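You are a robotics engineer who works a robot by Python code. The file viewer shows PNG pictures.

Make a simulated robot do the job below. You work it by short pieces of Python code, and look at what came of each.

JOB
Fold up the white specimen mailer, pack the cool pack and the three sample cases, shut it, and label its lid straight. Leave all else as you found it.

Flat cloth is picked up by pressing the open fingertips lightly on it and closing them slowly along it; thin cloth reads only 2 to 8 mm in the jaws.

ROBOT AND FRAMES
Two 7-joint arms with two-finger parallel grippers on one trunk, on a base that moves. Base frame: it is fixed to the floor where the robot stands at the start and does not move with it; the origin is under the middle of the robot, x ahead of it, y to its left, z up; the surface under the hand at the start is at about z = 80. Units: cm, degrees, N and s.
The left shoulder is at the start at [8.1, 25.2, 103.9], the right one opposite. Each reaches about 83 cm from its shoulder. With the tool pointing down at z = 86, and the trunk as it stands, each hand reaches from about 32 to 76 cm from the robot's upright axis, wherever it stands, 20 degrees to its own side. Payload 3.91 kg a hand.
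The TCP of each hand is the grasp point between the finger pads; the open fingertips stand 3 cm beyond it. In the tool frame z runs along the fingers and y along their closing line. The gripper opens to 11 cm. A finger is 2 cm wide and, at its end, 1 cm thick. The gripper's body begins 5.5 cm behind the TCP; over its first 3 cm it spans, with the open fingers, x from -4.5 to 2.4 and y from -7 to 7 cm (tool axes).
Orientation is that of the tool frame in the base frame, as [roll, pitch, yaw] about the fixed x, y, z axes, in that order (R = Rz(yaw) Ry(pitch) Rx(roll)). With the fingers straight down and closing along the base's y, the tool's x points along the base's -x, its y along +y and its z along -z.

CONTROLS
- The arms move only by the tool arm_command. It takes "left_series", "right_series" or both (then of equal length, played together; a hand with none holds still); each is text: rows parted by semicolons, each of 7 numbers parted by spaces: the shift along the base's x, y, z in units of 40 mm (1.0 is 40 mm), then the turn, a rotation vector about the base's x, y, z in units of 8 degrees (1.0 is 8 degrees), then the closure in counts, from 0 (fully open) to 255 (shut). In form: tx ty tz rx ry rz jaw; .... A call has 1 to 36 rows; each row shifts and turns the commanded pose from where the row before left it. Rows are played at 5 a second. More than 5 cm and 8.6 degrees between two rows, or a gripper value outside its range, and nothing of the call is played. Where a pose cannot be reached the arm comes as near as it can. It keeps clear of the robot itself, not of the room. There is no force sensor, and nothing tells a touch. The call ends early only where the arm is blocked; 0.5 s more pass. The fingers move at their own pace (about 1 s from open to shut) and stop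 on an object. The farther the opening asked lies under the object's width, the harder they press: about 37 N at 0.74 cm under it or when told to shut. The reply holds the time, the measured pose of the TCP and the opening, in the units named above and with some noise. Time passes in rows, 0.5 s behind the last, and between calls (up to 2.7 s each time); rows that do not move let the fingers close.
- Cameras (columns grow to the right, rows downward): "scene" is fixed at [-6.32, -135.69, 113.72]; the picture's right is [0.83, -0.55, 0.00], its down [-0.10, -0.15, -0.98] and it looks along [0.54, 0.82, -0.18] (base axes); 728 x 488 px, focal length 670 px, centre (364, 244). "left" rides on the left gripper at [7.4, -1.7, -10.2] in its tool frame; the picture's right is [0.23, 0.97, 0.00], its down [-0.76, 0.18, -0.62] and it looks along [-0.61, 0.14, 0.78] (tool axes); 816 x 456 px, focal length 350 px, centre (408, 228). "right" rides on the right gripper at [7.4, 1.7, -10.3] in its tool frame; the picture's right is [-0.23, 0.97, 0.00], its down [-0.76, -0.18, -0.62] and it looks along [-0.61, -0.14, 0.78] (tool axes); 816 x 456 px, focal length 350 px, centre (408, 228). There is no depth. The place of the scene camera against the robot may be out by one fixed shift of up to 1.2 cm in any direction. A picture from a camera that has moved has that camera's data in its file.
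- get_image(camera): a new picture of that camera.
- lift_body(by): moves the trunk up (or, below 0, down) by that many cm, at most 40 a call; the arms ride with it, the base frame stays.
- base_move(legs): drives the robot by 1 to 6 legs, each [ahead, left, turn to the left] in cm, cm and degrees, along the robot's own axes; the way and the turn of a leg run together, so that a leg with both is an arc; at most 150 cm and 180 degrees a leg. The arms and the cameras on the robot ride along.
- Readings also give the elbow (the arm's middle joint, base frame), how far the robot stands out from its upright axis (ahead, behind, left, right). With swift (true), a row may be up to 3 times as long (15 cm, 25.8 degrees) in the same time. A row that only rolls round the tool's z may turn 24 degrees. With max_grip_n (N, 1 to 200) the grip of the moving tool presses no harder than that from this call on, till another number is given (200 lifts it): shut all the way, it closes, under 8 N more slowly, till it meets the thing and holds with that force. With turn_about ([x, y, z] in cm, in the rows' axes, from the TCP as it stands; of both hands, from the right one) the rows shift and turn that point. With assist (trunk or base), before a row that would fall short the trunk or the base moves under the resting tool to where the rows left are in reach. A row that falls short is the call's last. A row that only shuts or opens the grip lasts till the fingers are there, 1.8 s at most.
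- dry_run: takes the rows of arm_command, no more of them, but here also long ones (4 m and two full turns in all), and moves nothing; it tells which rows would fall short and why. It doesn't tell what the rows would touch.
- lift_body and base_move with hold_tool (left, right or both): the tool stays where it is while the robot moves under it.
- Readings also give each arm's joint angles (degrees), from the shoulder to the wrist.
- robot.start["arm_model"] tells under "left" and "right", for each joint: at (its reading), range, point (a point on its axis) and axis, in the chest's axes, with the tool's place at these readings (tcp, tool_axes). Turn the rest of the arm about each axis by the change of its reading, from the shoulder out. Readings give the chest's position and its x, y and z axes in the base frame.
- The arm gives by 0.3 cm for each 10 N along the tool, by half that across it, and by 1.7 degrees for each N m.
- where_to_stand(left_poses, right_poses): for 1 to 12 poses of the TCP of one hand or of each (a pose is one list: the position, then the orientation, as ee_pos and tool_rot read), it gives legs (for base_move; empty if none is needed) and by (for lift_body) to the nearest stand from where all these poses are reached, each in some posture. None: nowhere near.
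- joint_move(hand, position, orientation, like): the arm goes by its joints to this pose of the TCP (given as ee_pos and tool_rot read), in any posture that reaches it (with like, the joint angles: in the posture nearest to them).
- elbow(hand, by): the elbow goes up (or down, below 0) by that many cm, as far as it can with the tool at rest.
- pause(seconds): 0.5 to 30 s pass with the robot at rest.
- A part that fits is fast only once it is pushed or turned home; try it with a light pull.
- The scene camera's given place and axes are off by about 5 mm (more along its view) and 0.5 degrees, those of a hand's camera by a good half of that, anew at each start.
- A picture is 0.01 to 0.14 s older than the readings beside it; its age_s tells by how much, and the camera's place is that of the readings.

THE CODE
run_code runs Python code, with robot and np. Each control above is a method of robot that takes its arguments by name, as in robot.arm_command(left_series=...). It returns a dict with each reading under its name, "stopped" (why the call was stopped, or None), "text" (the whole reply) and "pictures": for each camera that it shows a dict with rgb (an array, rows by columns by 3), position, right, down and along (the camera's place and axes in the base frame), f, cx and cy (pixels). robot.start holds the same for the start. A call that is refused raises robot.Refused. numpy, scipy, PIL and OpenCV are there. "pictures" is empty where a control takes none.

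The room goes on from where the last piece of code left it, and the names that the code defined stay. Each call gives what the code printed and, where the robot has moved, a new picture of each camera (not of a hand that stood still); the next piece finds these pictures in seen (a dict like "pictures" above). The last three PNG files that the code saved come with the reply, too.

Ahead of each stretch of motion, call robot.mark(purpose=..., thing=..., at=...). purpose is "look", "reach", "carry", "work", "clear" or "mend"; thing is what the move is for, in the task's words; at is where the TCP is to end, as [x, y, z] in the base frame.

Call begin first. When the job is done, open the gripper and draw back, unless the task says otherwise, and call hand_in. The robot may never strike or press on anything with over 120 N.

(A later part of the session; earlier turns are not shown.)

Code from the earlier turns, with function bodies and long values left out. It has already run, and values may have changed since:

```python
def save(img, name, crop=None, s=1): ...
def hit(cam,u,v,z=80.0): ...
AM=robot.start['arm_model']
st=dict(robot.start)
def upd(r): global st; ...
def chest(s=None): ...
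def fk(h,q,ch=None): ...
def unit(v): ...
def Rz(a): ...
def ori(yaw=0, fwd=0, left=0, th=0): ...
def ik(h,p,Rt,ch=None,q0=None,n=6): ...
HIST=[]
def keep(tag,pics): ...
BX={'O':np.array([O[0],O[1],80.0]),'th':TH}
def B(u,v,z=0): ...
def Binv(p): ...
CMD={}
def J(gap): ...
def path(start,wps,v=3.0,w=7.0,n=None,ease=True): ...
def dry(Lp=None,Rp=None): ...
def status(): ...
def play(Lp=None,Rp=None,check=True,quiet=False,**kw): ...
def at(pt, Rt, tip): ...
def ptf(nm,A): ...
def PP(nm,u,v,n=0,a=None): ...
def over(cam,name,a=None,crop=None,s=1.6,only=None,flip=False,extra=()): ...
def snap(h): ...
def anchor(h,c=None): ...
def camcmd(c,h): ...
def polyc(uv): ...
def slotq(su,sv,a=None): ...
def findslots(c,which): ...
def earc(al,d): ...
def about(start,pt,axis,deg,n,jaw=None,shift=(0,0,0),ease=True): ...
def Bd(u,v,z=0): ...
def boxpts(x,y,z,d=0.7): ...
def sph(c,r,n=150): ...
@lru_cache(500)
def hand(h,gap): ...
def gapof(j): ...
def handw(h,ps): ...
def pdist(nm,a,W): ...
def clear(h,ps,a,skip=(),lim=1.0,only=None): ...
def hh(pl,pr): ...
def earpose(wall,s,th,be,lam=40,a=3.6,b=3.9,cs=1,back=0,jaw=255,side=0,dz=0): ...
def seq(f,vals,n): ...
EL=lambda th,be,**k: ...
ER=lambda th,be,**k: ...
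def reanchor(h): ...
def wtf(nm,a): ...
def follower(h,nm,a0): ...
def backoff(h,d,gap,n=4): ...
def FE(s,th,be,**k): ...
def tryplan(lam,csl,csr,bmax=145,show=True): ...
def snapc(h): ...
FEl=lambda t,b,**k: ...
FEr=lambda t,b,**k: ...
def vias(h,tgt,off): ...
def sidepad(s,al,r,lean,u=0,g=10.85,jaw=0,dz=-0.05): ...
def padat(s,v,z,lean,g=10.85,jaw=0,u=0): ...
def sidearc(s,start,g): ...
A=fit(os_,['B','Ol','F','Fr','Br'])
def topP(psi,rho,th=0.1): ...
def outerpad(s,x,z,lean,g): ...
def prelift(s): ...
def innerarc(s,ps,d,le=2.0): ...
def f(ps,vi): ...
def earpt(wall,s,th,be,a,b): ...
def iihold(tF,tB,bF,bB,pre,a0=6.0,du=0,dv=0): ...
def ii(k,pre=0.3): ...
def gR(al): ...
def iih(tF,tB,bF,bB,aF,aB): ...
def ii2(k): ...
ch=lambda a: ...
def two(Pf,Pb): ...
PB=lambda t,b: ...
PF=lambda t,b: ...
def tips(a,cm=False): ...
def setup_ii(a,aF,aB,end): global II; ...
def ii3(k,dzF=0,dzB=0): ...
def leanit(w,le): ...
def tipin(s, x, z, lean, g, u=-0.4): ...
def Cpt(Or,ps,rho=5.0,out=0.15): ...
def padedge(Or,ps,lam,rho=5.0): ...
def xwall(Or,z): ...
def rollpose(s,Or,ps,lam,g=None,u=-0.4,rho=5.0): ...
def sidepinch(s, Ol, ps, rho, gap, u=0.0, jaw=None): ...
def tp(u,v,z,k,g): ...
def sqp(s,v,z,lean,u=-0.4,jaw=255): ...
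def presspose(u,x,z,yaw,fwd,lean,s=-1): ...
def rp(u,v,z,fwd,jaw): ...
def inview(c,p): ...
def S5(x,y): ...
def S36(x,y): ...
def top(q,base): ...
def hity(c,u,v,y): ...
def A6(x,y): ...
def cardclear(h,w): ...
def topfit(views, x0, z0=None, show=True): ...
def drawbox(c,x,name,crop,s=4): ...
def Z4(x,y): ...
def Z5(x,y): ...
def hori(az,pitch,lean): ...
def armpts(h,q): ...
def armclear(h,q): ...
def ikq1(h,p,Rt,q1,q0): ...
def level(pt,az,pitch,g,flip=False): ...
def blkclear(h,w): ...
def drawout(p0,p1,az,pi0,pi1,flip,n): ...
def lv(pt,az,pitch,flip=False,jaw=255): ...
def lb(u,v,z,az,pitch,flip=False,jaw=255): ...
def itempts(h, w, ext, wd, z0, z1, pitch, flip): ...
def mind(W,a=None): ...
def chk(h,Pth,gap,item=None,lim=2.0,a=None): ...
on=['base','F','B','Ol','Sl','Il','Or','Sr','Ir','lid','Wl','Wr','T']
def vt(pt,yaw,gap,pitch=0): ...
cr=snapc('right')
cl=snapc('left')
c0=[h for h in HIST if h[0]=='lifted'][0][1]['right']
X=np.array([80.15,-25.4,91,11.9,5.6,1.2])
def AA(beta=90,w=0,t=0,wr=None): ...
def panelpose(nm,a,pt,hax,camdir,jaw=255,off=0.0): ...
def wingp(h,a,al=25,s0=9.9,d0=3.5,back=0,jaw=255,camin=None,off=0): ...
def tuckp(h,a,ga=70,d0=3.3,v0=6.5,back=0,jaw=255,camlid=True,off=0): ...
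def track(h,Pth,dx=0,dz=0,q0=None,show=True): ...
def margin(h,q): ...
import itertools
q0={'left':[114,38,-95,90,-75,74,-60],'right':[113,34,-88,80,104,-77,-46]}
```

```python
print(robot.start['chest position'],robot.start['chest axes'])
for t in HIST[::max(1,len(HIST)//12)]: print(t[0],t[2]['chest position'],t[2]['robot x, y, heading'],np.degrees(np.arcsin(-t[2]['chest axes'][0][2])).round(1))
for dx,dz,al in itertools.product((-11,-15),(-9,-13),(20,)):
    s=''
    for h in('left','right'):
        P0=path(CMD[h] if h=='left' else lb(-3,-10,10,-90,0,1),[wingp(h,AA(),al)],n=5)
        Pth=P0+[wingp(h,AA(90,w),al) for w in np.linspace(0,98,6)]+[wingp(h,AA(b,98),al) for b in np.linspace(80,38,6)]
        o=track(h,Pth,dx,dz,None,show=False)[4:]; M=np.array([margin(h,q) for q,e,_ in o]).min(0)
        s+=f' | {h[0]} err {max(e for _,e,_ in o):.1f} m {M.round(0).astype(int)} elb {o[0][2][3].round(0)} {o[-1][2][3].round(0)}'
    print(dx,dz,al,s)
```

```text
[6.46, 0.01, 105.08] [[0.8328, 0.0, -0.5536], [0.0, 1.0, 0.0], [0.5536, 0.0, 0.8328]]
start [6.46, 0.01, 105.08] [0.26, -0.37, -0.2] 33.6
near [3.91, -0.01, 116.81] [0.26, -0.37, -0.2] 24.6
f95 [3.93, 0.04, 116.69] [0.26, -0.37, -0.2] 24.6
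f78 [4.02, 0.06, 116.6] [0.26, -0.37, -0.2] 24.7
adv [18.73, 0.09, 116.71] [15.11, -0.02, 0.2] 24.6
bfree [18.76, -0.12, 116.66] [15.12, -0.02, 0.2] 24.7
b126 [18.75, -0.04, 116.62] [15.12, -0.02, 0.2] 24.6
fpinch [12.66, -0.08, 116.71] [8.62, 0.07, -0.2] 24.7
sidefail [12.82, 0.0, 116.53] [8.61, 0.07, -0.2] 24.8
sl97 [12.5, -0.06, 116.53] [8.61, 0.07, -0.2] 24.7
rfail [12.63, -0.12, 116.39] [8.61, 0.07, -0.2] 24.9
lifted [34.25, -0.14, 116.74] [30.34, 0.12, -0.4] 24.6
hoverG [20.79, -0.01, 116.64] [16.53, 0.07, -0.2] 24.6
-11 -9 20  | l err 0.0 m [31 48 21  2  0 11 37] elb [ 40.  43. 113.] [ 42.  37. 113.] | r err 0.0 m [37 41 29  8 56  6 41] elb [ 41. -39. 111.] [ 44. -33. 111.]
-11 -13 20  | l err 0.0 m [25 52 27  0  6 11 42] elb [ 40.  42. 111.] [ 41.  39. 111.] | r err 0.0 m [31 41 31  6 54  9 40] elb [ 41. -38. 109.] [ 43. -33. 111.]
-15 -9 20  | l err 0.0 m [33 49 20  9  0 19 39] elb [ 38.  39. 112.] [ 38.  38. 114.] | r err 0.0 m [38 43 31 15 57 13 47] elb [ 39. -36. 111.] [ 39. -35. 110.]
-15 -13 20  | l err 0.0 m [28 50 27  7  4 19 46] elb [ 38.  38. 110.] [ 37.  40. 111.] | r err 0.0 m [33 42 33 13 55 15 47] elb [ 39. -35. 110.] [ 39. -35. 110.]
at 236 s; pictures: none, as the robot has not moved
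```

```python
A0=AA(90); A0['B']=87; A0['lid']=0.5
A['B']=87.5; A['lid']=0
def AA(beta=92.5,w=0,t=0,wr=None):
    a=dict(A); a['lid']=180-a['B']-beta; a['Wl']=w; a['Wr']=w if wr is None else wr; a['T']=t; return a
g=vt([79.85,-25.2,80.2],91,7.4)
Rp=path(CMD['right'],[vt([79.87,-25.15,82.5],91,7.5),g],n=5)
w=list(g); w[2]=255; Rp+=[w]*4
mid=[B(-2.5,15,21),ori(45,4,-10),J(5)]
Lp=path(CMD['left'],[lb(-2.3,3.3,5,0,7,0,J(6.5)),lb(-2.8,5,11,5,7,0,J(6.2)),mid,wingp('left',AA(),20,back=8,jaw=J(3.5))],v=3.5)
print(len(Lp),dry(Lp,Rp)); chk('left',Lp,None,None,2.5); print(cardclear('right',g))
o=track('left',Lp,show=3)
```

```text
17 every row is in reach
0 [-1.6  3.3  5.6] [('f+', 'base', 2.4), ('f-', 'base', 2.4)] None
1 [-1.7  3.4  9.1] [] None
2 [-2.1  4.4 12.7] [] None
3 [-2.2  5.7 14.9] [] None
4 [-2.3  7.3 16.4] [] None
5 [-2.4  9.2 17.6] [] None
6 [-2.4 11.2 18.6] [] None
7 [-2.5 13.  19.5] [] None
8 [-2.5 14.4 20.4] [] None
9 [-2.4 15.3 21.4] [] None
10 [-1.9 16.  22.5] [] None
11 [-0.7 16.6 23.5] [] None
12 [ 0.9 17.2 24.5] [] None
13 [ 2.9 17.7 25.5] [] None
14 [ 5.2 18.  26.4] [] None
15 [ 7.6 18.2 27.4] [] None
16 [ 8.9 18.2 27.8] [] None
{'f+': 11.6, 'f-': 13.7, 'body': 9.6, 'cam': 2.9, 'wrist': 6.9}
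0 [ 113.   23. -109.  120. -109.   75.  -78.] 0.0 elb [ 55.  35. 114.] wr [ 52.   6. 104.]
3 [ 122.   29. -101.  128.  -96.   81.  -73.] 0.0 elb [ 53.  39. 119.] wr [ 52.   8. 114.]
6 [125.  44. -97. 133. -89.  80. -63.] 0.0 elb [ 49.  46. 120.] wr [ 52.  15. 117.]
9 [127.  56. -94. 134. -83.  78. -53.] 0.0 elb [ 44.  51. 120.] wr [ 53.  21. 120.]
12 [129.  58. -92. 125. -73.  80. -46.] 0.0 elb [ 43.  52. 120.] wr [ 57.  24. 123.]
15 [129.  54. -92. 107. -66.  82. -39.] 0.0 elb [ 44.  50. 121.] wr [ 65.  27. 125.]
16 [129.  52. -92. 104. -65.  83. -37.] 0.0 elb [ 45.  50. 121.] wr [ 66.  27. 126.]
at 236 s; pictures: scene
```

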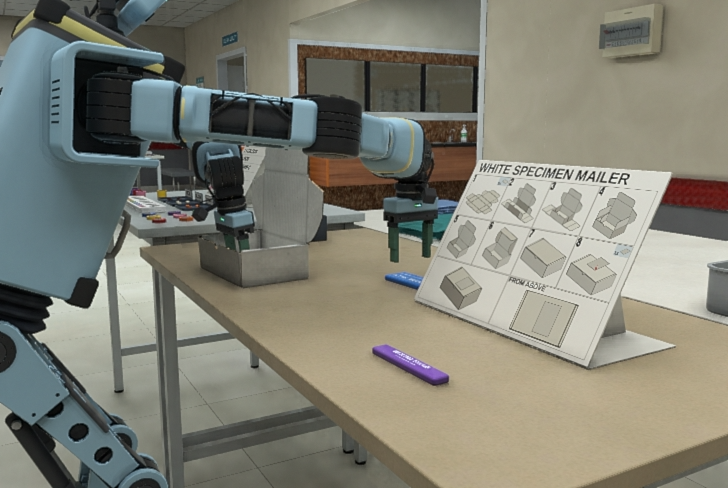

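```python
Lp=path(CMD['left'],[lb(-2.3,3.3,5,0,7,0,J(6.5)),lb(-2.8,5,11,5,7,0,J(6.2)),mid,wingp('left',AA(),20,back=7,jaw=J(3.5))],v=3.5)
robot.mark(purpose='reach',thing='cool pack',at=[round(float(v),1) for v in g[0]])
r=play(Lp,Rp,max_grip_n=15)
```

```text
left box [ 8.67 17.92 27.05] err [-0.17  0.05  0.18] rot [0.2 0.  0.1] gap 3.55 q [127.7, 52.2, -91.5, 104.5, -66.1, 82.1, -36.6] elb [45.34, 49.45, 120.93]
right box [ 23.63 -27.82   3.28] err [-0.02 -0.1   0.08] rot [-0.1 -0.  -0.1] gap 5.75 q [105.3, 27.2, -98.5, 57.8, 89.6, -74.9, -60.0] elb [52.95, -38.01, 110.25]
t 239.9 chest [20.87, -0.04, 116.7]
at 240 s; pictures: scene, right, left
```

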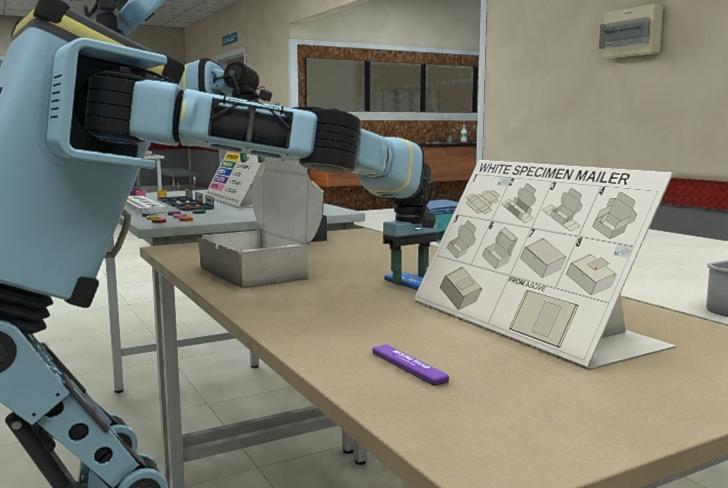

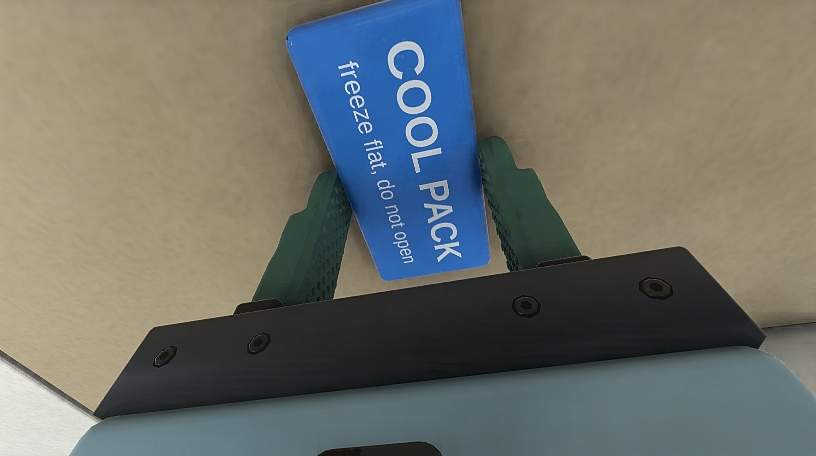

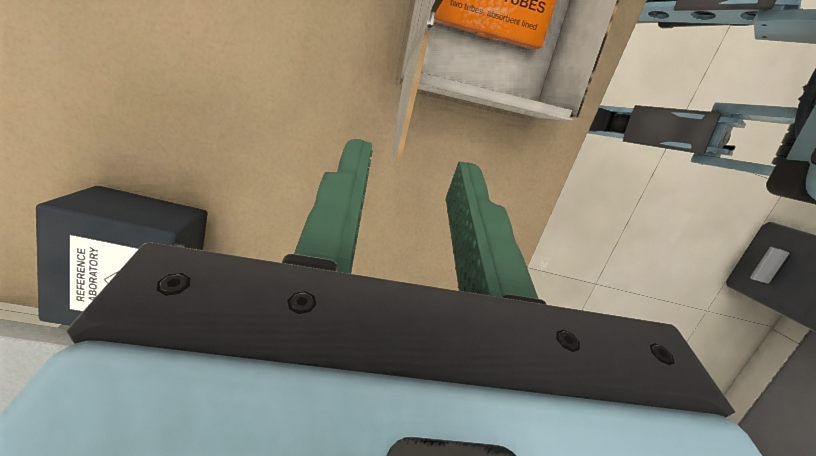

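```python
keep('Lwing',{'left':snapc('left')})
def vs(pt,yaw,pitch=0):
    w=vt(pt,yaw,0,pitch); w[2]=255; return w
Rp=path(CMD['right'],[vs([79.6,-24.8,84],91),vs([77,-25,91],91)],n=6)
print([cardclear('right',w)['cam'] for w in Rp])
w=[Rp[-1][0]+[-13,0,0],Rp[-1][1],J(5.75)]; print(clear('right',w,AA(),lim=4))
robot.mark(purpose='carry',thing='cool pack',at=[61.5,-25.0,94.0])
r=play(None,Rp); print(st['right_finger_gap'])
if st['right_finger_gap']>5.3:
    r=upd(robot.base_move(legs=[[-15.5,0,0]],hold_tool='left')); print(r['stopped'],st['robot x, y, heading'])
    reanchor('left'); reanchor('right'); status()
```

```text
[3.3, 4.0, 4.7, 5.9, 7.2, 8.0]
[]
left box [ 8.64 17.95 27.03] err [-0.2   0.08  0.16] rot [ 0.2 -0.1  0. ] gap 3.55 q [127.6, 52.3, -91.6, 104.7, -66.3, 81.9, -36.6] elb [45.25, 49.55, 121.1]
right box [ 20.91 -27.62  14.2 ] err [ 0.11 -0.1   0.2 ] rot [-0.1 -0.  -0.1] gap 5.75 q [115.4, 34.8, -96.5, 74.2, 92.3, -84.5, -52.1] elb [51.26, -42.11, 116.01]
t 241.5 chest [20.87, -0.1, 116.75]
5.75
None [1.01, -0.09, -0.2]
left reading [ 65.06  20.61 107.01] cam [ 65.26  20.7  106.94] fk [ 64.97  20.58 106.95] old [ 65.04  20.39 106.87]
  rot [ 0.2  -0.    0.08]
right reading [ 61.95 -24.76  94.07] cam [ 61.77 -24.65  94.04] fk [ 61.73 -24.78  94.11] old [ 77. -25.  94.]
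  rot [-0.12  0.1   0.14]
left box [ 8.86 18.09 27.01] err [-0.04 -0.02  0.04] rot [-0.  0. -0.] gap 3.55 q [124.6, 29.1, -91.7, 56.9, -66.0, 89.7, -60.2] elb [37.61, 38.91, 120.59]
right box [  5.75 -27.28  14.07] err [ 0.13 -0.03 -0.  ] rot [-0.1  0.1 -0. ] gap 5.75 q [115.9, 34.9, -96.3, 74.5, 92.3, -84.8, -51.9] elb [36.19, -41.95, 115.45]
t 245.3 chest [5.47, 0.08, 116.48]
at 245 s; pictures: scene, right
```

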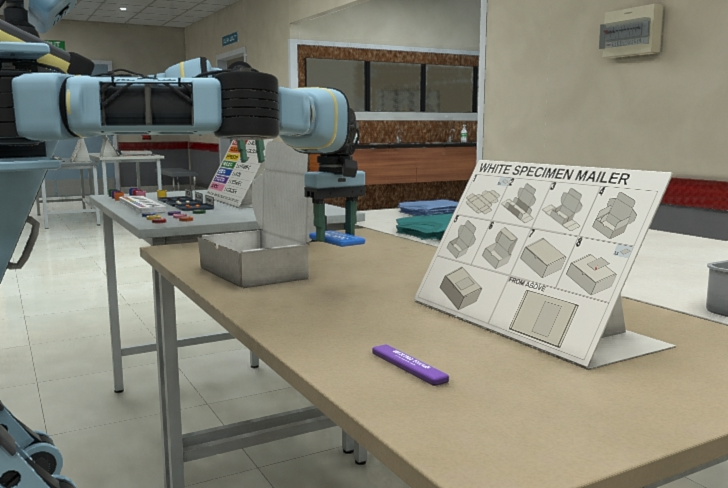

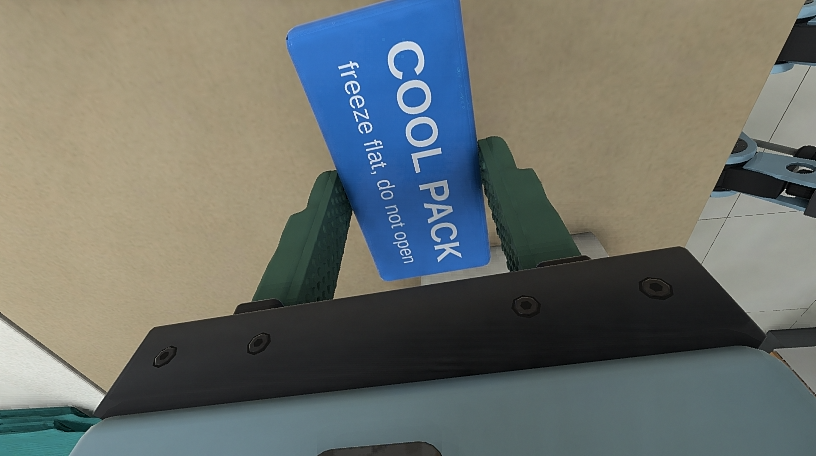

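```python
def vb(u,v,z,yaw=90,pitch=0,jaw=255):
    w=vt(B(u,v,z),yaw+BX['th'],0,pitch); w[2]=jaw; return w
def cpts(w,L=6.1,W=2.9,z0=2.0,z1=3.3): return boxpts((-L,L),(-W,W),(z0,z1),0.7)@w[1].T+w[0]
Rp=path(CMD['right'],[vb(-0.5,-21,11),vb(-2,-8,10.8),vb(-2,1.5,9.3),vb(-2,2.4,6.5)],v=3.4)
chk('right',Rp,5.75,None,2.5); print([mind(cpts(w)) for w in Rp]); print(hh(CMD['left'],Rp[-1]))
chk('right',[vb(-2,2.5,2.05)],6.7,None,2.5)
robot.mark(purpose='carry',thing='cool pack',at=[round(float(v),1) for v in Rp[-1][0]])
assert min(mind(cpts(w))[1] for w in Rp)>1.5
r=play(None,Rp)
```

```text
0 [  4.2 -26.3  14.1] [] None
1 [  1.5 -24.1  14. ] [] None
2 [ -0.2 -21.8  14. ] [] None
3 [ -0.9 -19.1  14. ] [] None
4 [ -1.4 -16.   13.9] [] None
5 [ -1.8 -12.8  13.9] [] None
6 [-2.  -9.5 13.8] [] None
7 [-2.  -6.3 13.7] [] None
8 [-2.  -2.6 13.4] [] None
9 [-2.   0.4 12.8] [] None
10 [-2.   2.  11.3] [('f+', 'F', 2.3)] None
11 [-2.   2.4  9.5] [('f+', 'F', 1.9)] None
[('Wr', 3.5), ('Wr', 4.1), ('Or', 4.6), ('Sr', 3.0), ('Sr', 2.8), ('Sr', 2.8), ('Sr', 2.7), ('Sr', 2.6), ('Ir', 3.5), ('F', 3.5), ('F', 3.0), ('Il', 2.8)]
9.6
0 [-2.   2.5  5. ] [('f+', 'base', 1.9), ('f+', 'F', 0.8), ('f+', 'table', 2.0), ('f-', 'base', 1.9), ('f-', 'table', 2.0)] None
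left box [ 8.81 18.09 27.04] err [-0.09 -0.02  0.07] rot [-0.  0. -0.] gap 3.55 q [124.7, 29.2, -91.6, 56.9, -66.0, 89.7, -60.1] elb [37.61, 38.91, 120.59]
right box [-2.05  2.43  9.41] err [-0.05  0.03 -0.09] rot [-0.1 -0.   0.4] gap 5.75 q [110.9, 0.1, -97.3, 69.2, 88.7, -81.8, -21.1] elb [40.24, -22.53, 112.77]
t 248.0 chest [5.43, 0.09, 116.44]
at 248 s; pictures: scene, right
```

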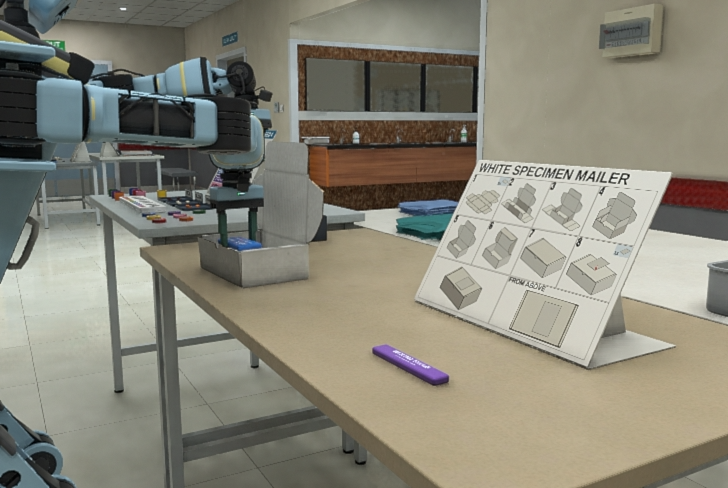

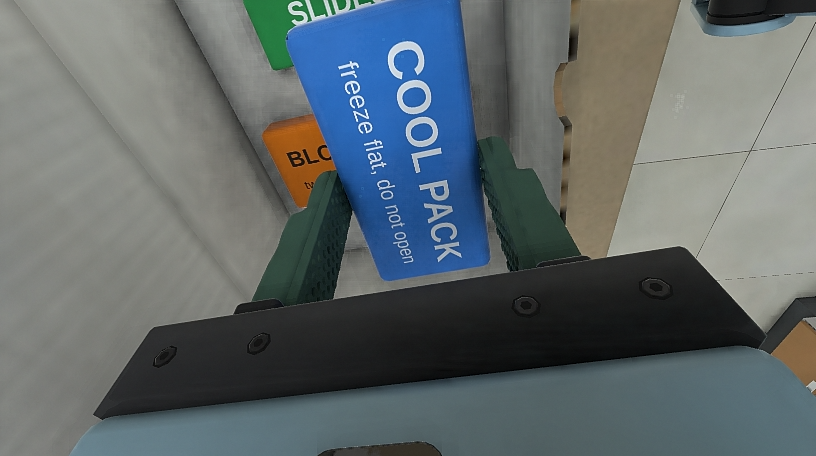

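```python
cr=snapc('right'); cl=snapc('left'); cs=snap('scene'); keep('coolin',{'left':cl,'right':cr,'scene':cs})
ex=[(B(-5.1,0.65,1.75),B(6.3,0.65,1.75)),(B(6.3,0.65,1.75),B(6.3,5.9,1.75)),(B(-4.3,-1.7,1.35),B(3.85,-1.7,1.35)),(B(3.85,-1.7,1.35),B(3.85,-4.75,1.35))]
over(cr,'r.png',a=AA(),only=on,crop=(100,0,680,330),s=2.2,extra=ex); over(cl,'l.png',a=AA(),only=on,crop=(320,0,660,220),s=3.5,extra=ex); over(cs,'s.png',a=AA(),only=on,crop=(180,120,360,300),s=5)
```

```text
at 248 s; pictures: r.png, l.png, s.png
```

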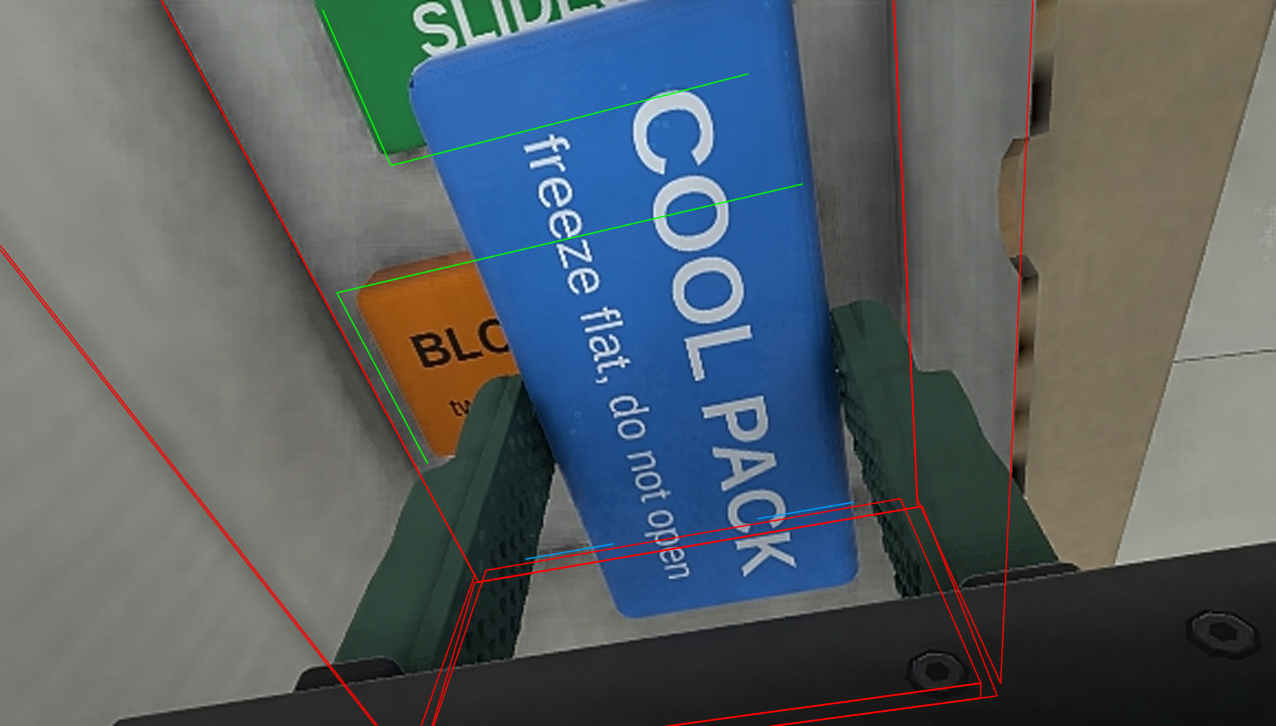

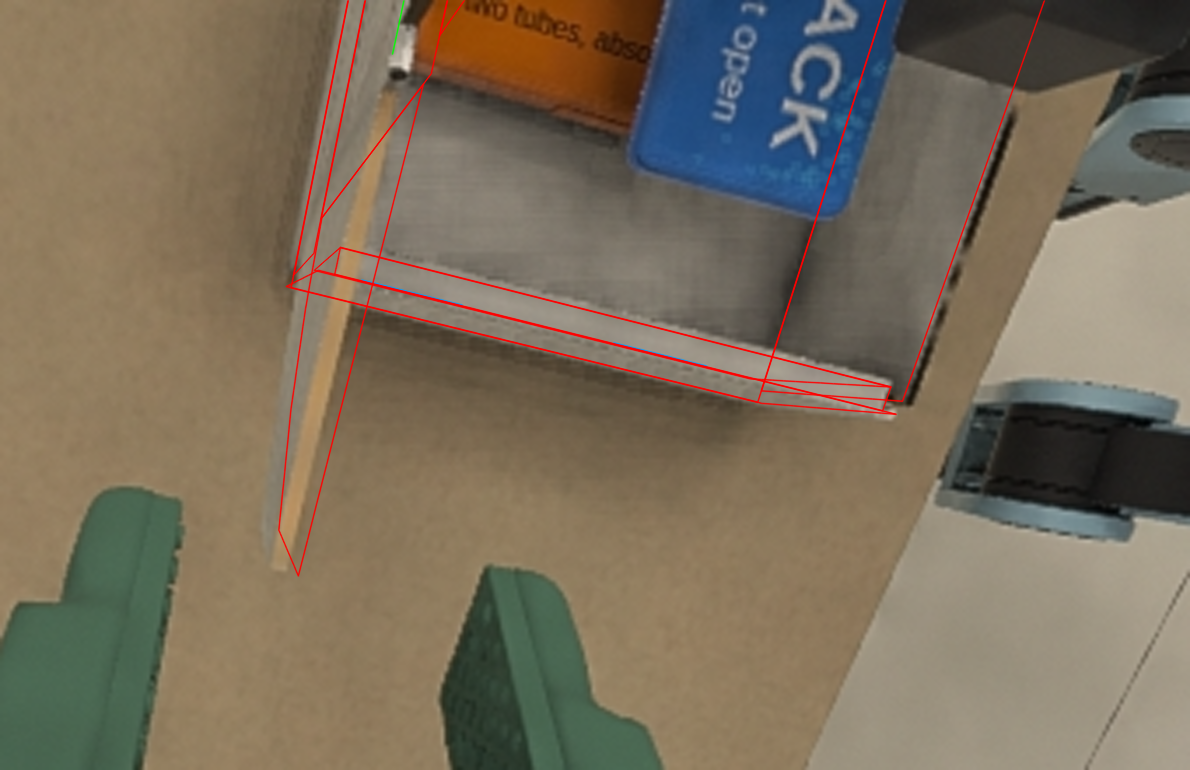

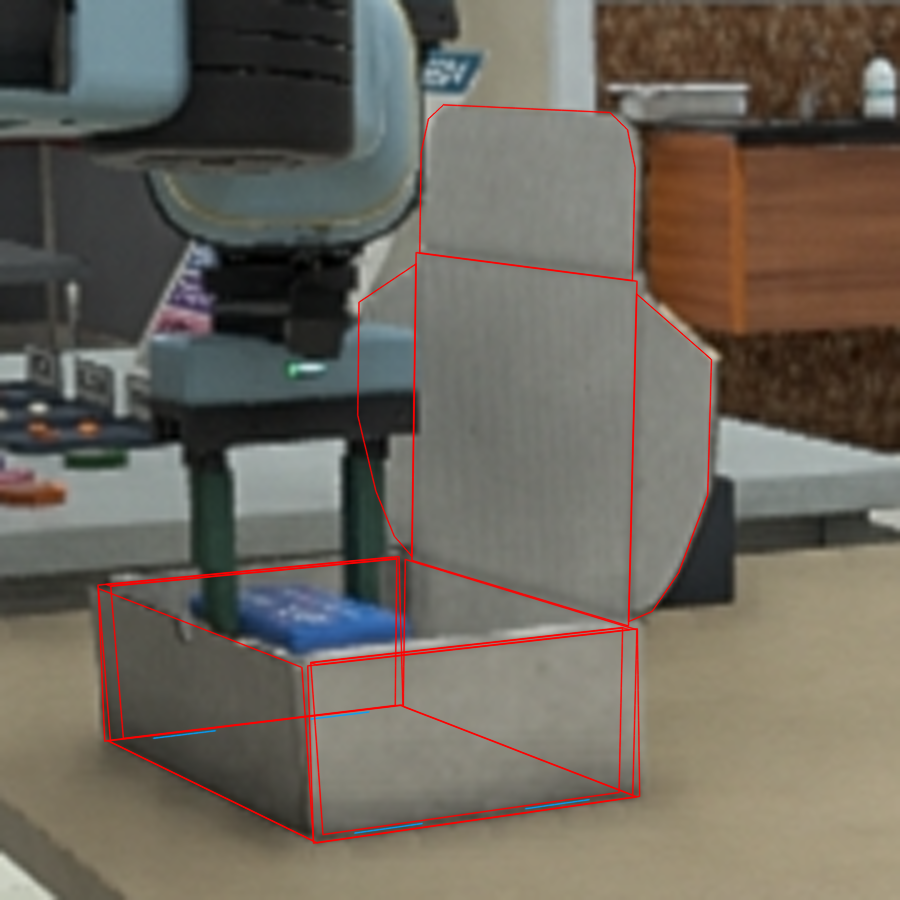

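```python
Rp=path(CMD['right'],[vb(-1.9,2.5,2.2)],n=4); w=list(Rp[-1]); w[2]=J(6.6); Rp+=[w]
robot.mark(purpose='carry',thing='cool pack',at=[round(float(v),1) for v in Rp[-1][0]])
r=play(None,Rp)
```

```text
left box [ 8.88 18.12 27.05] err [-0.02  0.01  0.08] rot [-0.  0. -0.] gap 3.55 q [124.7, 29.2, -91.6, 56.9, -66.0, 89.7, -60.1] elb [37.61, 38.91, 120.59]
right box [-2.05  2.51  5.22] err [-0.15  0.01  0.02] rot [-0.  -0.1 -0.1] gap 6.66 q [106.7, -1.0, -98.8, 66.0, 85.8, -78.8, -22.0] elb [39.97, -21.7, 110.43]
t 249.3 chest [5.51, 0.09, 116.52]
at 249 s; pictures: scene, right
```

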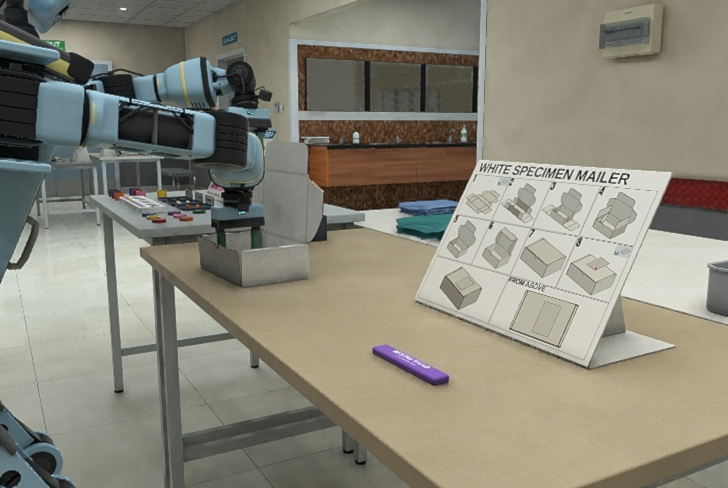

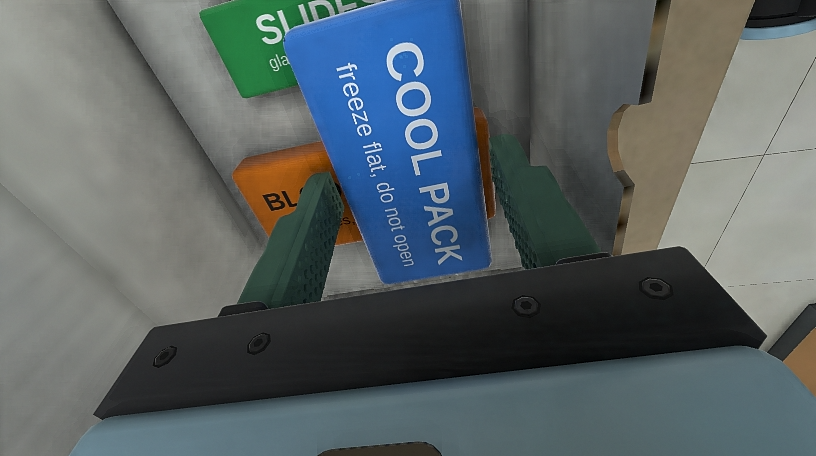

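```python
cs=snap('scene'); PUR=np.array([48.9,-65,89,14.8,2.5,1.3]); drawbox(cs,PUR,'s.png',(360,330,470,400),9)
Rp=path(CMD['right'],[vb(-1.9,2.3,7,jaw=J(6.6)),vb(-2.4,-2,10.8,jaw=J(6.4)),vb(-4,-20,11,jaw=J(5.8)),vt([49.5,-55,88.5],90,5.2),vt([48.9,-64.3,85],89,5)],v=4.3)
print(len(Rp)); chk('right',Rp[:9],None,None,2)
robot.mark(purpose='reach',thing='swab case',at=[round(float(v),1) for v in Rp[-1][0]])
r=play(None,Rp)
```

```text
19
0 [-1.9  2.5  7.5] [('f+', 'F', 1.1)] None
1 [-2.   1.7 11.3] [] None
2 [-2.4 -2.  13.8] [] None
3 [-2.8 -5.8 13.9] [] None
4 [ -3.2 -10.1  14. ] [] None
5 [ -3.5 -14.5  14. ] [] None
6 [ -3.9 -18.9  14. ] [] None
7 [ -4.3 -23.1  14. ] [] None
8 [ -4.6 -27.4  13.9] [] None
left box [ 8.91 18.03 27.08] err [ 0.01 -0.08  0.11] rot [-0.  0. -0.] gap 3.55 q [124.1, 29.1, -91.8, 56.8, -66.1, 89.4, -60.3] elb [37.24, 38.78, 120.93]
right box [ -7.27 -66.9    8.25] err [ 0.03 -0.08  0.25] rot [ 0.2 -0.2  0.2] gap 5.15 q [108.2, 72.2, -98.1, 62.1, 95.2, -76.5, -99.9] elb [19.7, -55.97, 114.27]
t 253.6 chest [5.52, 0.04, 116.75]
at 254 s; pictures: scene, right, s.png
```

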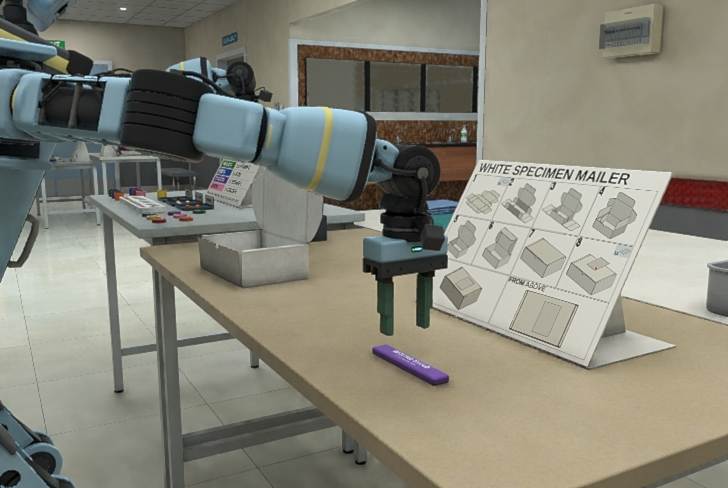

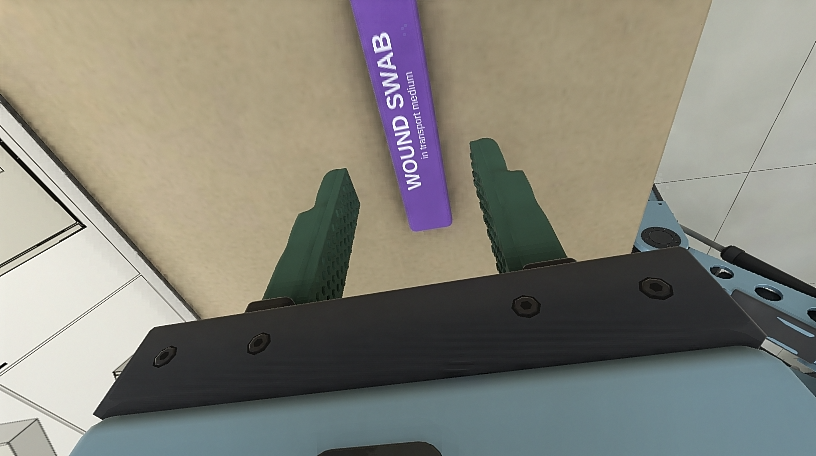

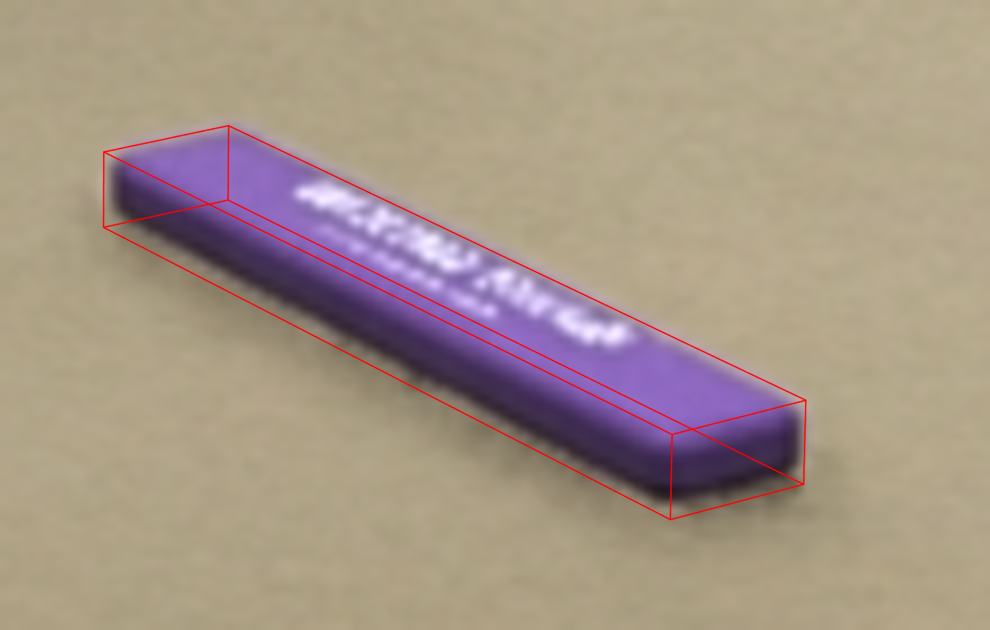

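```python
cr=snap('right'); keep('purhover',{'right':cr})
P_=[hit(cr,*p,z=80.9) for p in[(410,231),(452,226),(350,2),(415.5,2)]]; print(np.round(P_,2))
a_=(P_[0]+P_[1])/2; b_=(P_[2]+P_[3])/2; d_=unit(a_-b_); print(a_-7.4*d_,np.degrees(np.arctan2(d_[1],d_[0])))
drawbox(cr,PUR,'r.png',(320,0,500,250),4)
```

```text
[[ 50.47 -58.    80.9 ]
 [ 47.8  -57.77  80.9 ]
 [ 50.   -70.59  80.9 ]
 [ 47.34 -69.94  80.9 ]]
[ 48.85921635 -65.27642175  80.9       ] 87.85866097379498
at 254 s; pictures: r.png
```

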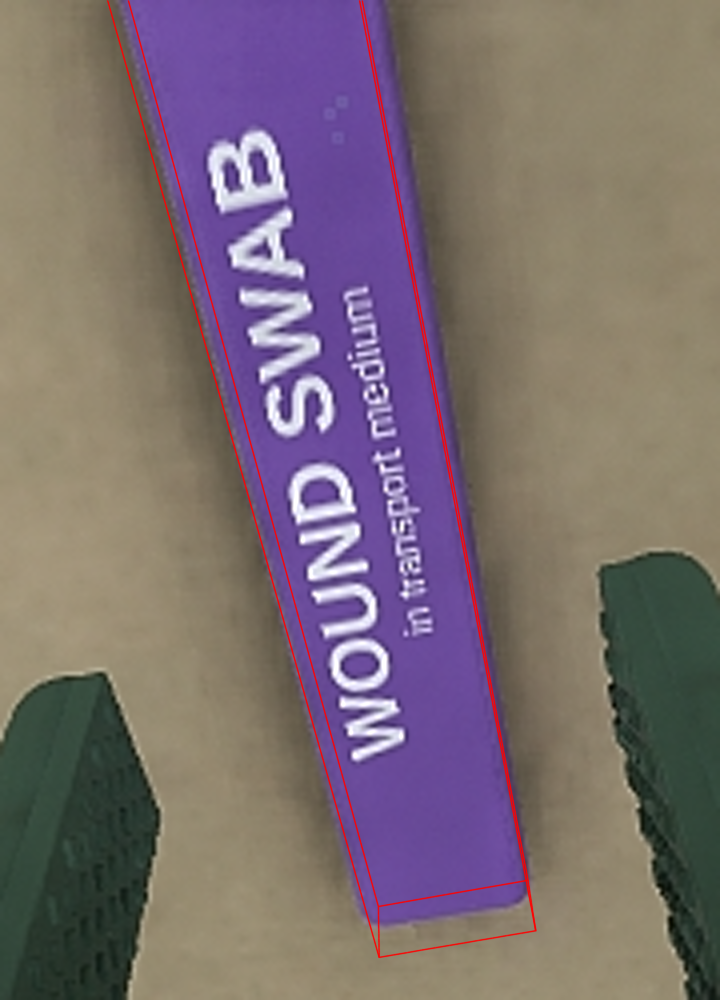

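```python
g=vt([48.85,-65.1,80.1],88,4.4)
Rp=path(CMD['right'],[vt([48.86,-64.9,82.3],88.2,4.6),g],n=4); w=list(g); w[2]=255; Rp+=[w]*2
robot.mark(purpose='reach',thing='swab case',at=[round(float(v),1) for v in g[0]])
r=play(None,Rp,max_grip_n=12)
```

```text
left box [ 8.89 18.02 27.13] err [-0.01 -0.09  0.16] rot [-0.  0. -0.] gap 3.55 q [124.1, 29.1, -91.8, 56.8, -66.1, 89.5, -60.3] elb [37.24, 38.78, 120.93]
right box [ -7.37 -67.67   3.14] err [-0.02 -0.05  0.04] rot [-0.1  0.   0.2] gap 2.77 q [101.1, 68.8, -97.7, 55.8, 97.5, -70.5, -102.3] elb [21.37, -55.19, 111.88]
t 256.6 chest [5.5, 0.03, 116.75]
at 257 s; pictures: scene, right
```

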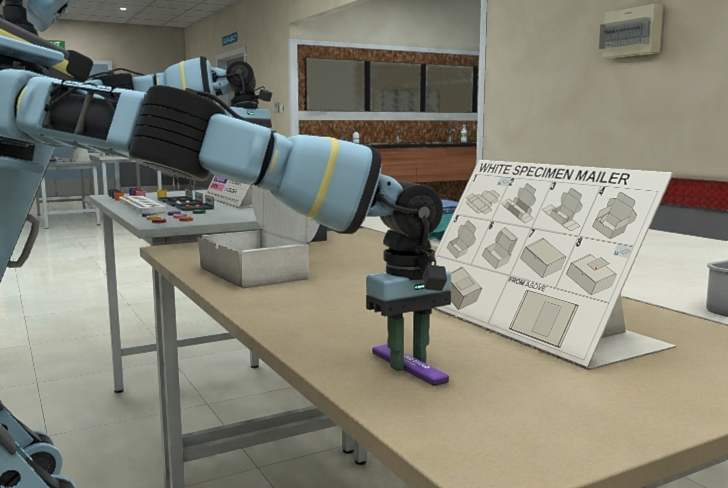

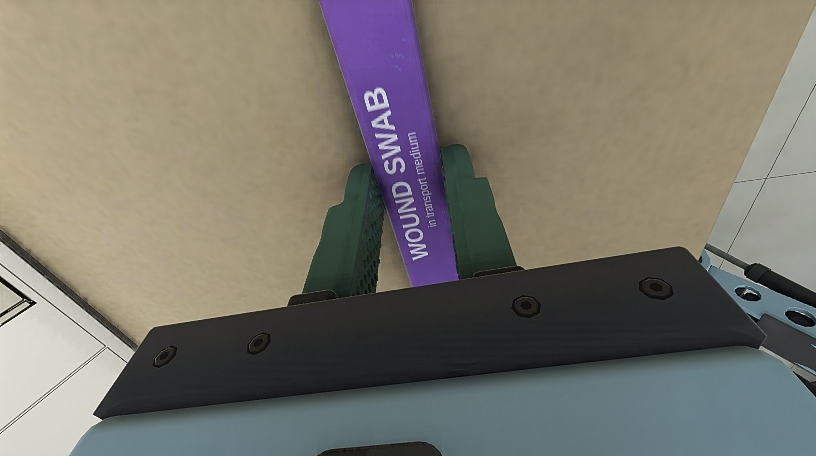

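```python
Rp=path(CMD['right'],[vs([48.9,-64.5,83],88),vs([50.5,-55,88.5],89,2),vb(-1,-22,11,90,8),vb(1.8,-4,10.8,90,13),vb(3.2,1.0,9,90,14),vb(3.7,1.6,6,90,14)],v=4.2)
chk('right',Rp[-9:],2.8,None,2.5); print([mind(cpts(w,7.5,1.4,1.8,3.2)) for w in Rp[-12:]]); print(hh(CMD['left'],Rp[-1]))
chk('right',[vb(4.0,1.6,2.45,90,14)],3.6,None,2.5)
robot.mark(purpose='carry',thing='swab case',at=[round(float(v),1) for v in Rp[-1][0]])
assert min(mind(cpts(w,7.5,1.4,1.8,3.2))[1] for w in Rp)>1.5
r=play(None,Rp)
```

```text
0 [ -1.9 -25.5  13.9] [] None
1 [ -1.3 -21.5  14. ] [] None
2 [ -0.8 -17.4  14. ] [] None
3 [ -0.3 -13.4  13.9] [] None
4 [ 0.2 -9.4 13.9] [] None
5 [ 0.9 -5.4 13.8] [] None
6 [ 1.7 -1.3 13.2] [] None
7 [ 2.7  1.3 11.1] [('f-', 'lid', 2.4), ('body', 'lid', 1.8)] None
8 [3.  1.6 8.9] [('f-', 'B', 2.0), ('f-', 'lid', 2.1), ('body', 'lid', 1.4)] None
[('Wr', 16.4), ('Wr', 13.0), ('Wr', 10.2), ('Or', 6.5), ('Sr', 3.4), ('Sr', 2.8), ('Sr', 2.7), ('Sr', 2.6), ('Sr', 2.5), ('Ir', 3.3), ('Il', 2.5), ('Il', 2.2)]
10.0
0 [3.3 1.6 5.4] [('f+', 'base', 1.7), ('f+', 'table', 1.8), ('f-', 'B', 1.1), ('f-', 'lid', 1.7), ('body', 'lid', 0.9)] None
left box [ 8.82 18.1  27.08] err [-0.08 -0.01  0.11] rot [-0.  0. -0.] gap 3.55 q [124.4, 29.1, -91.7, 56.9, -66.1, 89.6, -60.2] elb [37.19, 38.72, 120.92]
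right box [3.05 1.82 9.07] err [0.08 0.22 0.16] rot [-0.  -0.  -0.3] gap 2.77 q [110.0, 0.5, -98.1, 67.9, 75.4, -75.8, -19.4] elb [40.24, -22.73, 112.56]
t 261.1 chest [5.46, 0.03, 116.51]
at 261 s; pictures: scene, right
```

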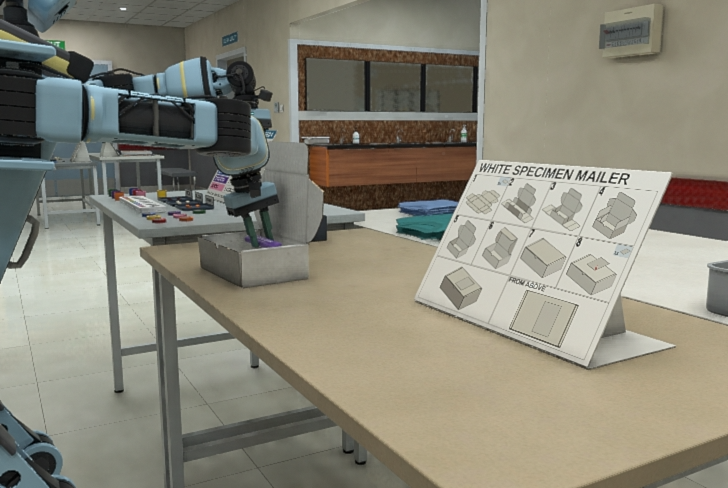

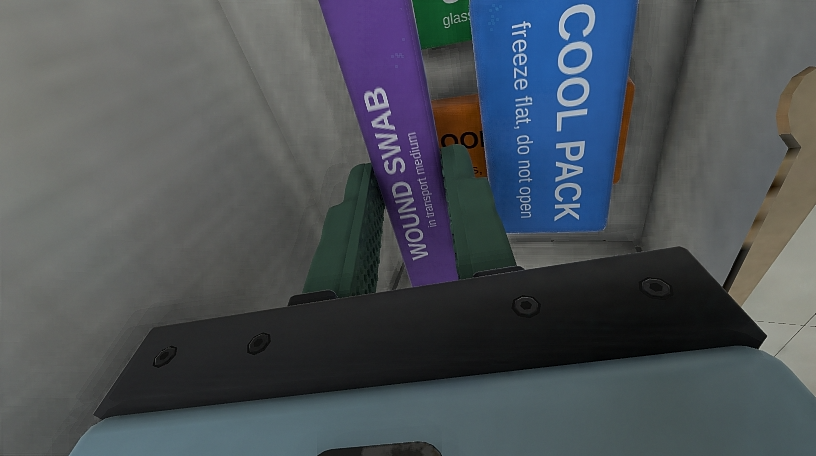

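```python
cr=snapc('right'); print([Binv(hit(cr,*p,z=82.8)).round(2) for p in[(472,20),(505,230),(608,230),(637,20)]])
Rp=path(CMD['right'],[vb(3.85,1.5,2.35,90,14)],n=4); Rp+=[vb(4.0,1.5,2.42,90,14,J(3.6))]
robot.mark(purpose='carry',thing='swab case',at=[round(float(v),1) for v in Rp[-1][0]])
r=play(None,Rp)
```

```text
[array([ 0.91, -3.15,  2.8 ]), array([0.26, 7.53, 2.8 ]), array([-4.89,  7.65,  2.8 ]), array([-4.74, -2.08,  2.8 ])]
left box [ 8.78 18.1  27.1 ] err [-0.12 -0.01  0.13] rot [-0.  0. -0.] gap 3.55 q [124.7, 29.2, -91.6, 56.9, -66.0, 89.7, -60.1] elb [37.57, 38.87, 120.66]
right box [3.2  1.52 5.57] err [-0.07  0.02  0.24] rot [-0.3  0.1 -0.2] gap 3.52 q [107.7, -0.2, -100.6, 65.7, 74.1, -72.4, -19.7] elb [40.32, -22.07, 110.71]
t 262.6 chest [5.48, 0.06, 116.49]
at 263 s; pictures: scene, right
```

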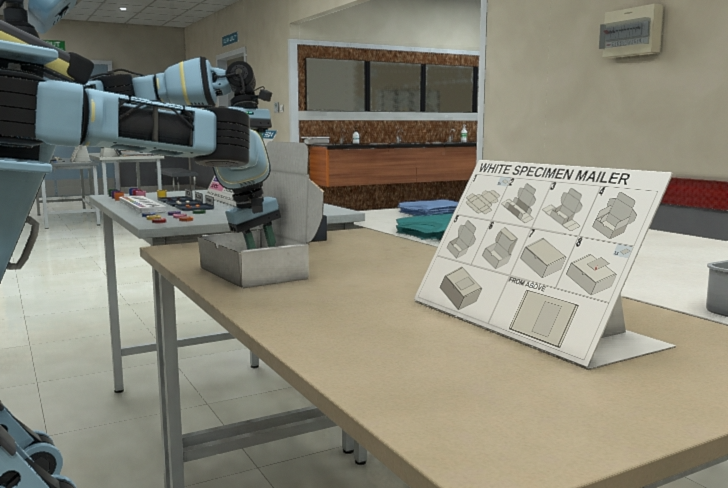

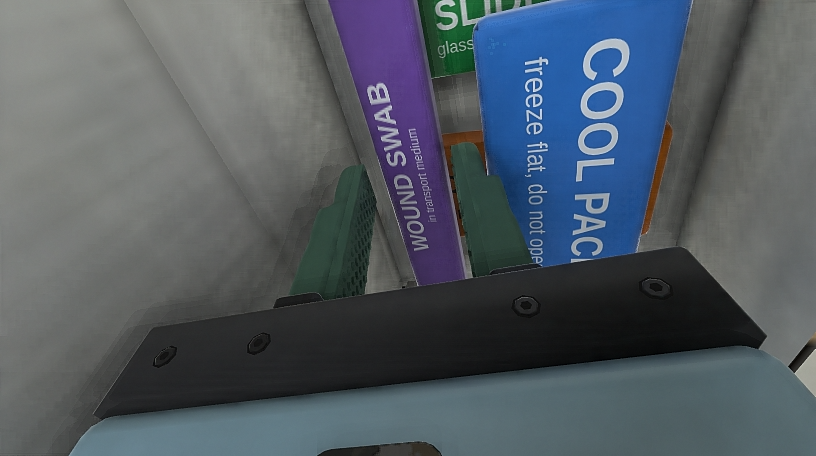

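```python
w1=list(CMD['right']); w1[0]=w1[0]-w1[1][:,2]*4.5
midR=[B(-0.5,-13.5,21.5),ori(90,8,12),J(3.5)]
Rp=path(CMD['right'],[w1,vb(1.0,-2,11.5,90,13,J(3.5)),midR,wingp('right',AA(),20,back=7,jaw=J(3.5))],v=3.6)
chk('right',Rp,None,None,2.2,a=AA())
robot.mark(purpose='reach',thing='right wing of the lid',at=[round(float(v),1) for v in Rp[-1][0]])
assert not [1 for w in Rp if clear('right',w,AA(),lim=0.8)]
r=play(None,Rp)
```

```text
0 [2.9 1.5 7.2] [('f-', 'B', 1.6), ('f-', 'lid', 1.8), ('body', 'lid', 1.4)] None
1 [ 1.9  1.4 10.4] [] None
2 [ 0.7 -0.7 13.3] [] None
3 [ 0.1 -3.4 15.6] [] None
4 [-0.2 -6.7 17.5] [] None
5 [ -0.4 -10.2  19.3] [] None
6 [ -0.5 -13.   21.1] [] None
7 [  0.2 -14.8  22.8] [] None
8 [  2.8 -16.4  24.5] [] None
9 [  6.7 -17.5  26.1] [] None
10 [  8.8 -17.9  26.9] [] None
left box [ 8.83 18.14 27.06] err [-0.07  0.03  0.09] rot [-0.  0. -0.] gap 3.55 q [124.5, 29.1, -91.7, 56.9, -66.1, 89.6, -60.2] elb [37.5, 38.68, 120.81]
right box [  8.86 -18.01  27.05] err [ 0.02 -0.14  0.18] rot [0.1 0.1 0.2] gap 3.54 q [119.5, 22.9, -81.0, 55.2, 105.7, -92.4, -55.2] elb [38.63, -35.43, 118.79]
t 265.3 chest [5.47, 0.1, 116.52]
at 265 s; pictures: scene, right
```

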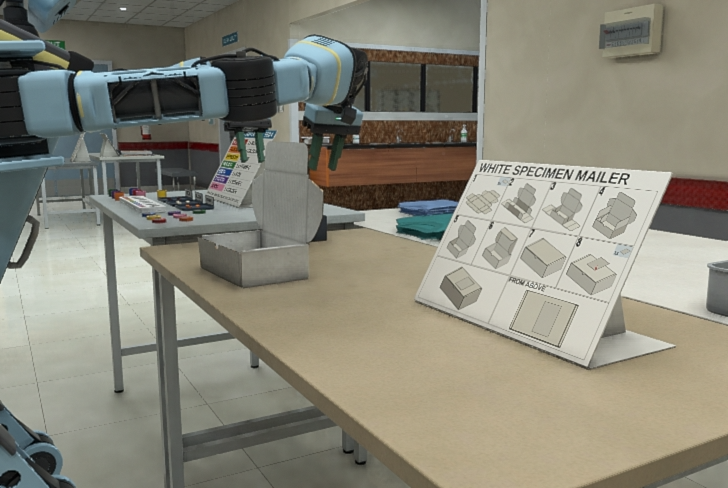

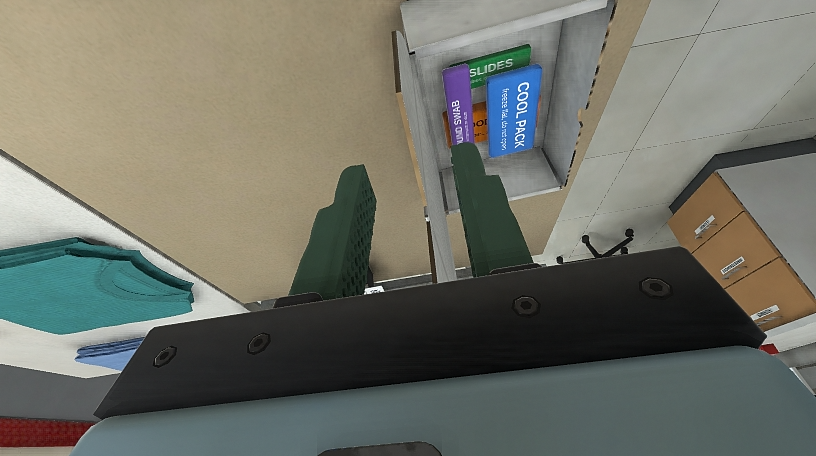

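```python
cr=snapc('right'); cl=snapc('left'); cs=snap('scene'); keep('prewing',{'left':cl,'right':cr,'scene':cs})
over(cr,'r.png',a=AA(),only=on,crop=(360,0,640,290),s=4); over(cl,'l.png',a=AA(),only=on,crop=(340,0,640,180),s=4.5); save(cr,'r2.png',(360,0,640,290),4)
```

```text
at 265 s; pictures: r.png, l.png, r2.png
```

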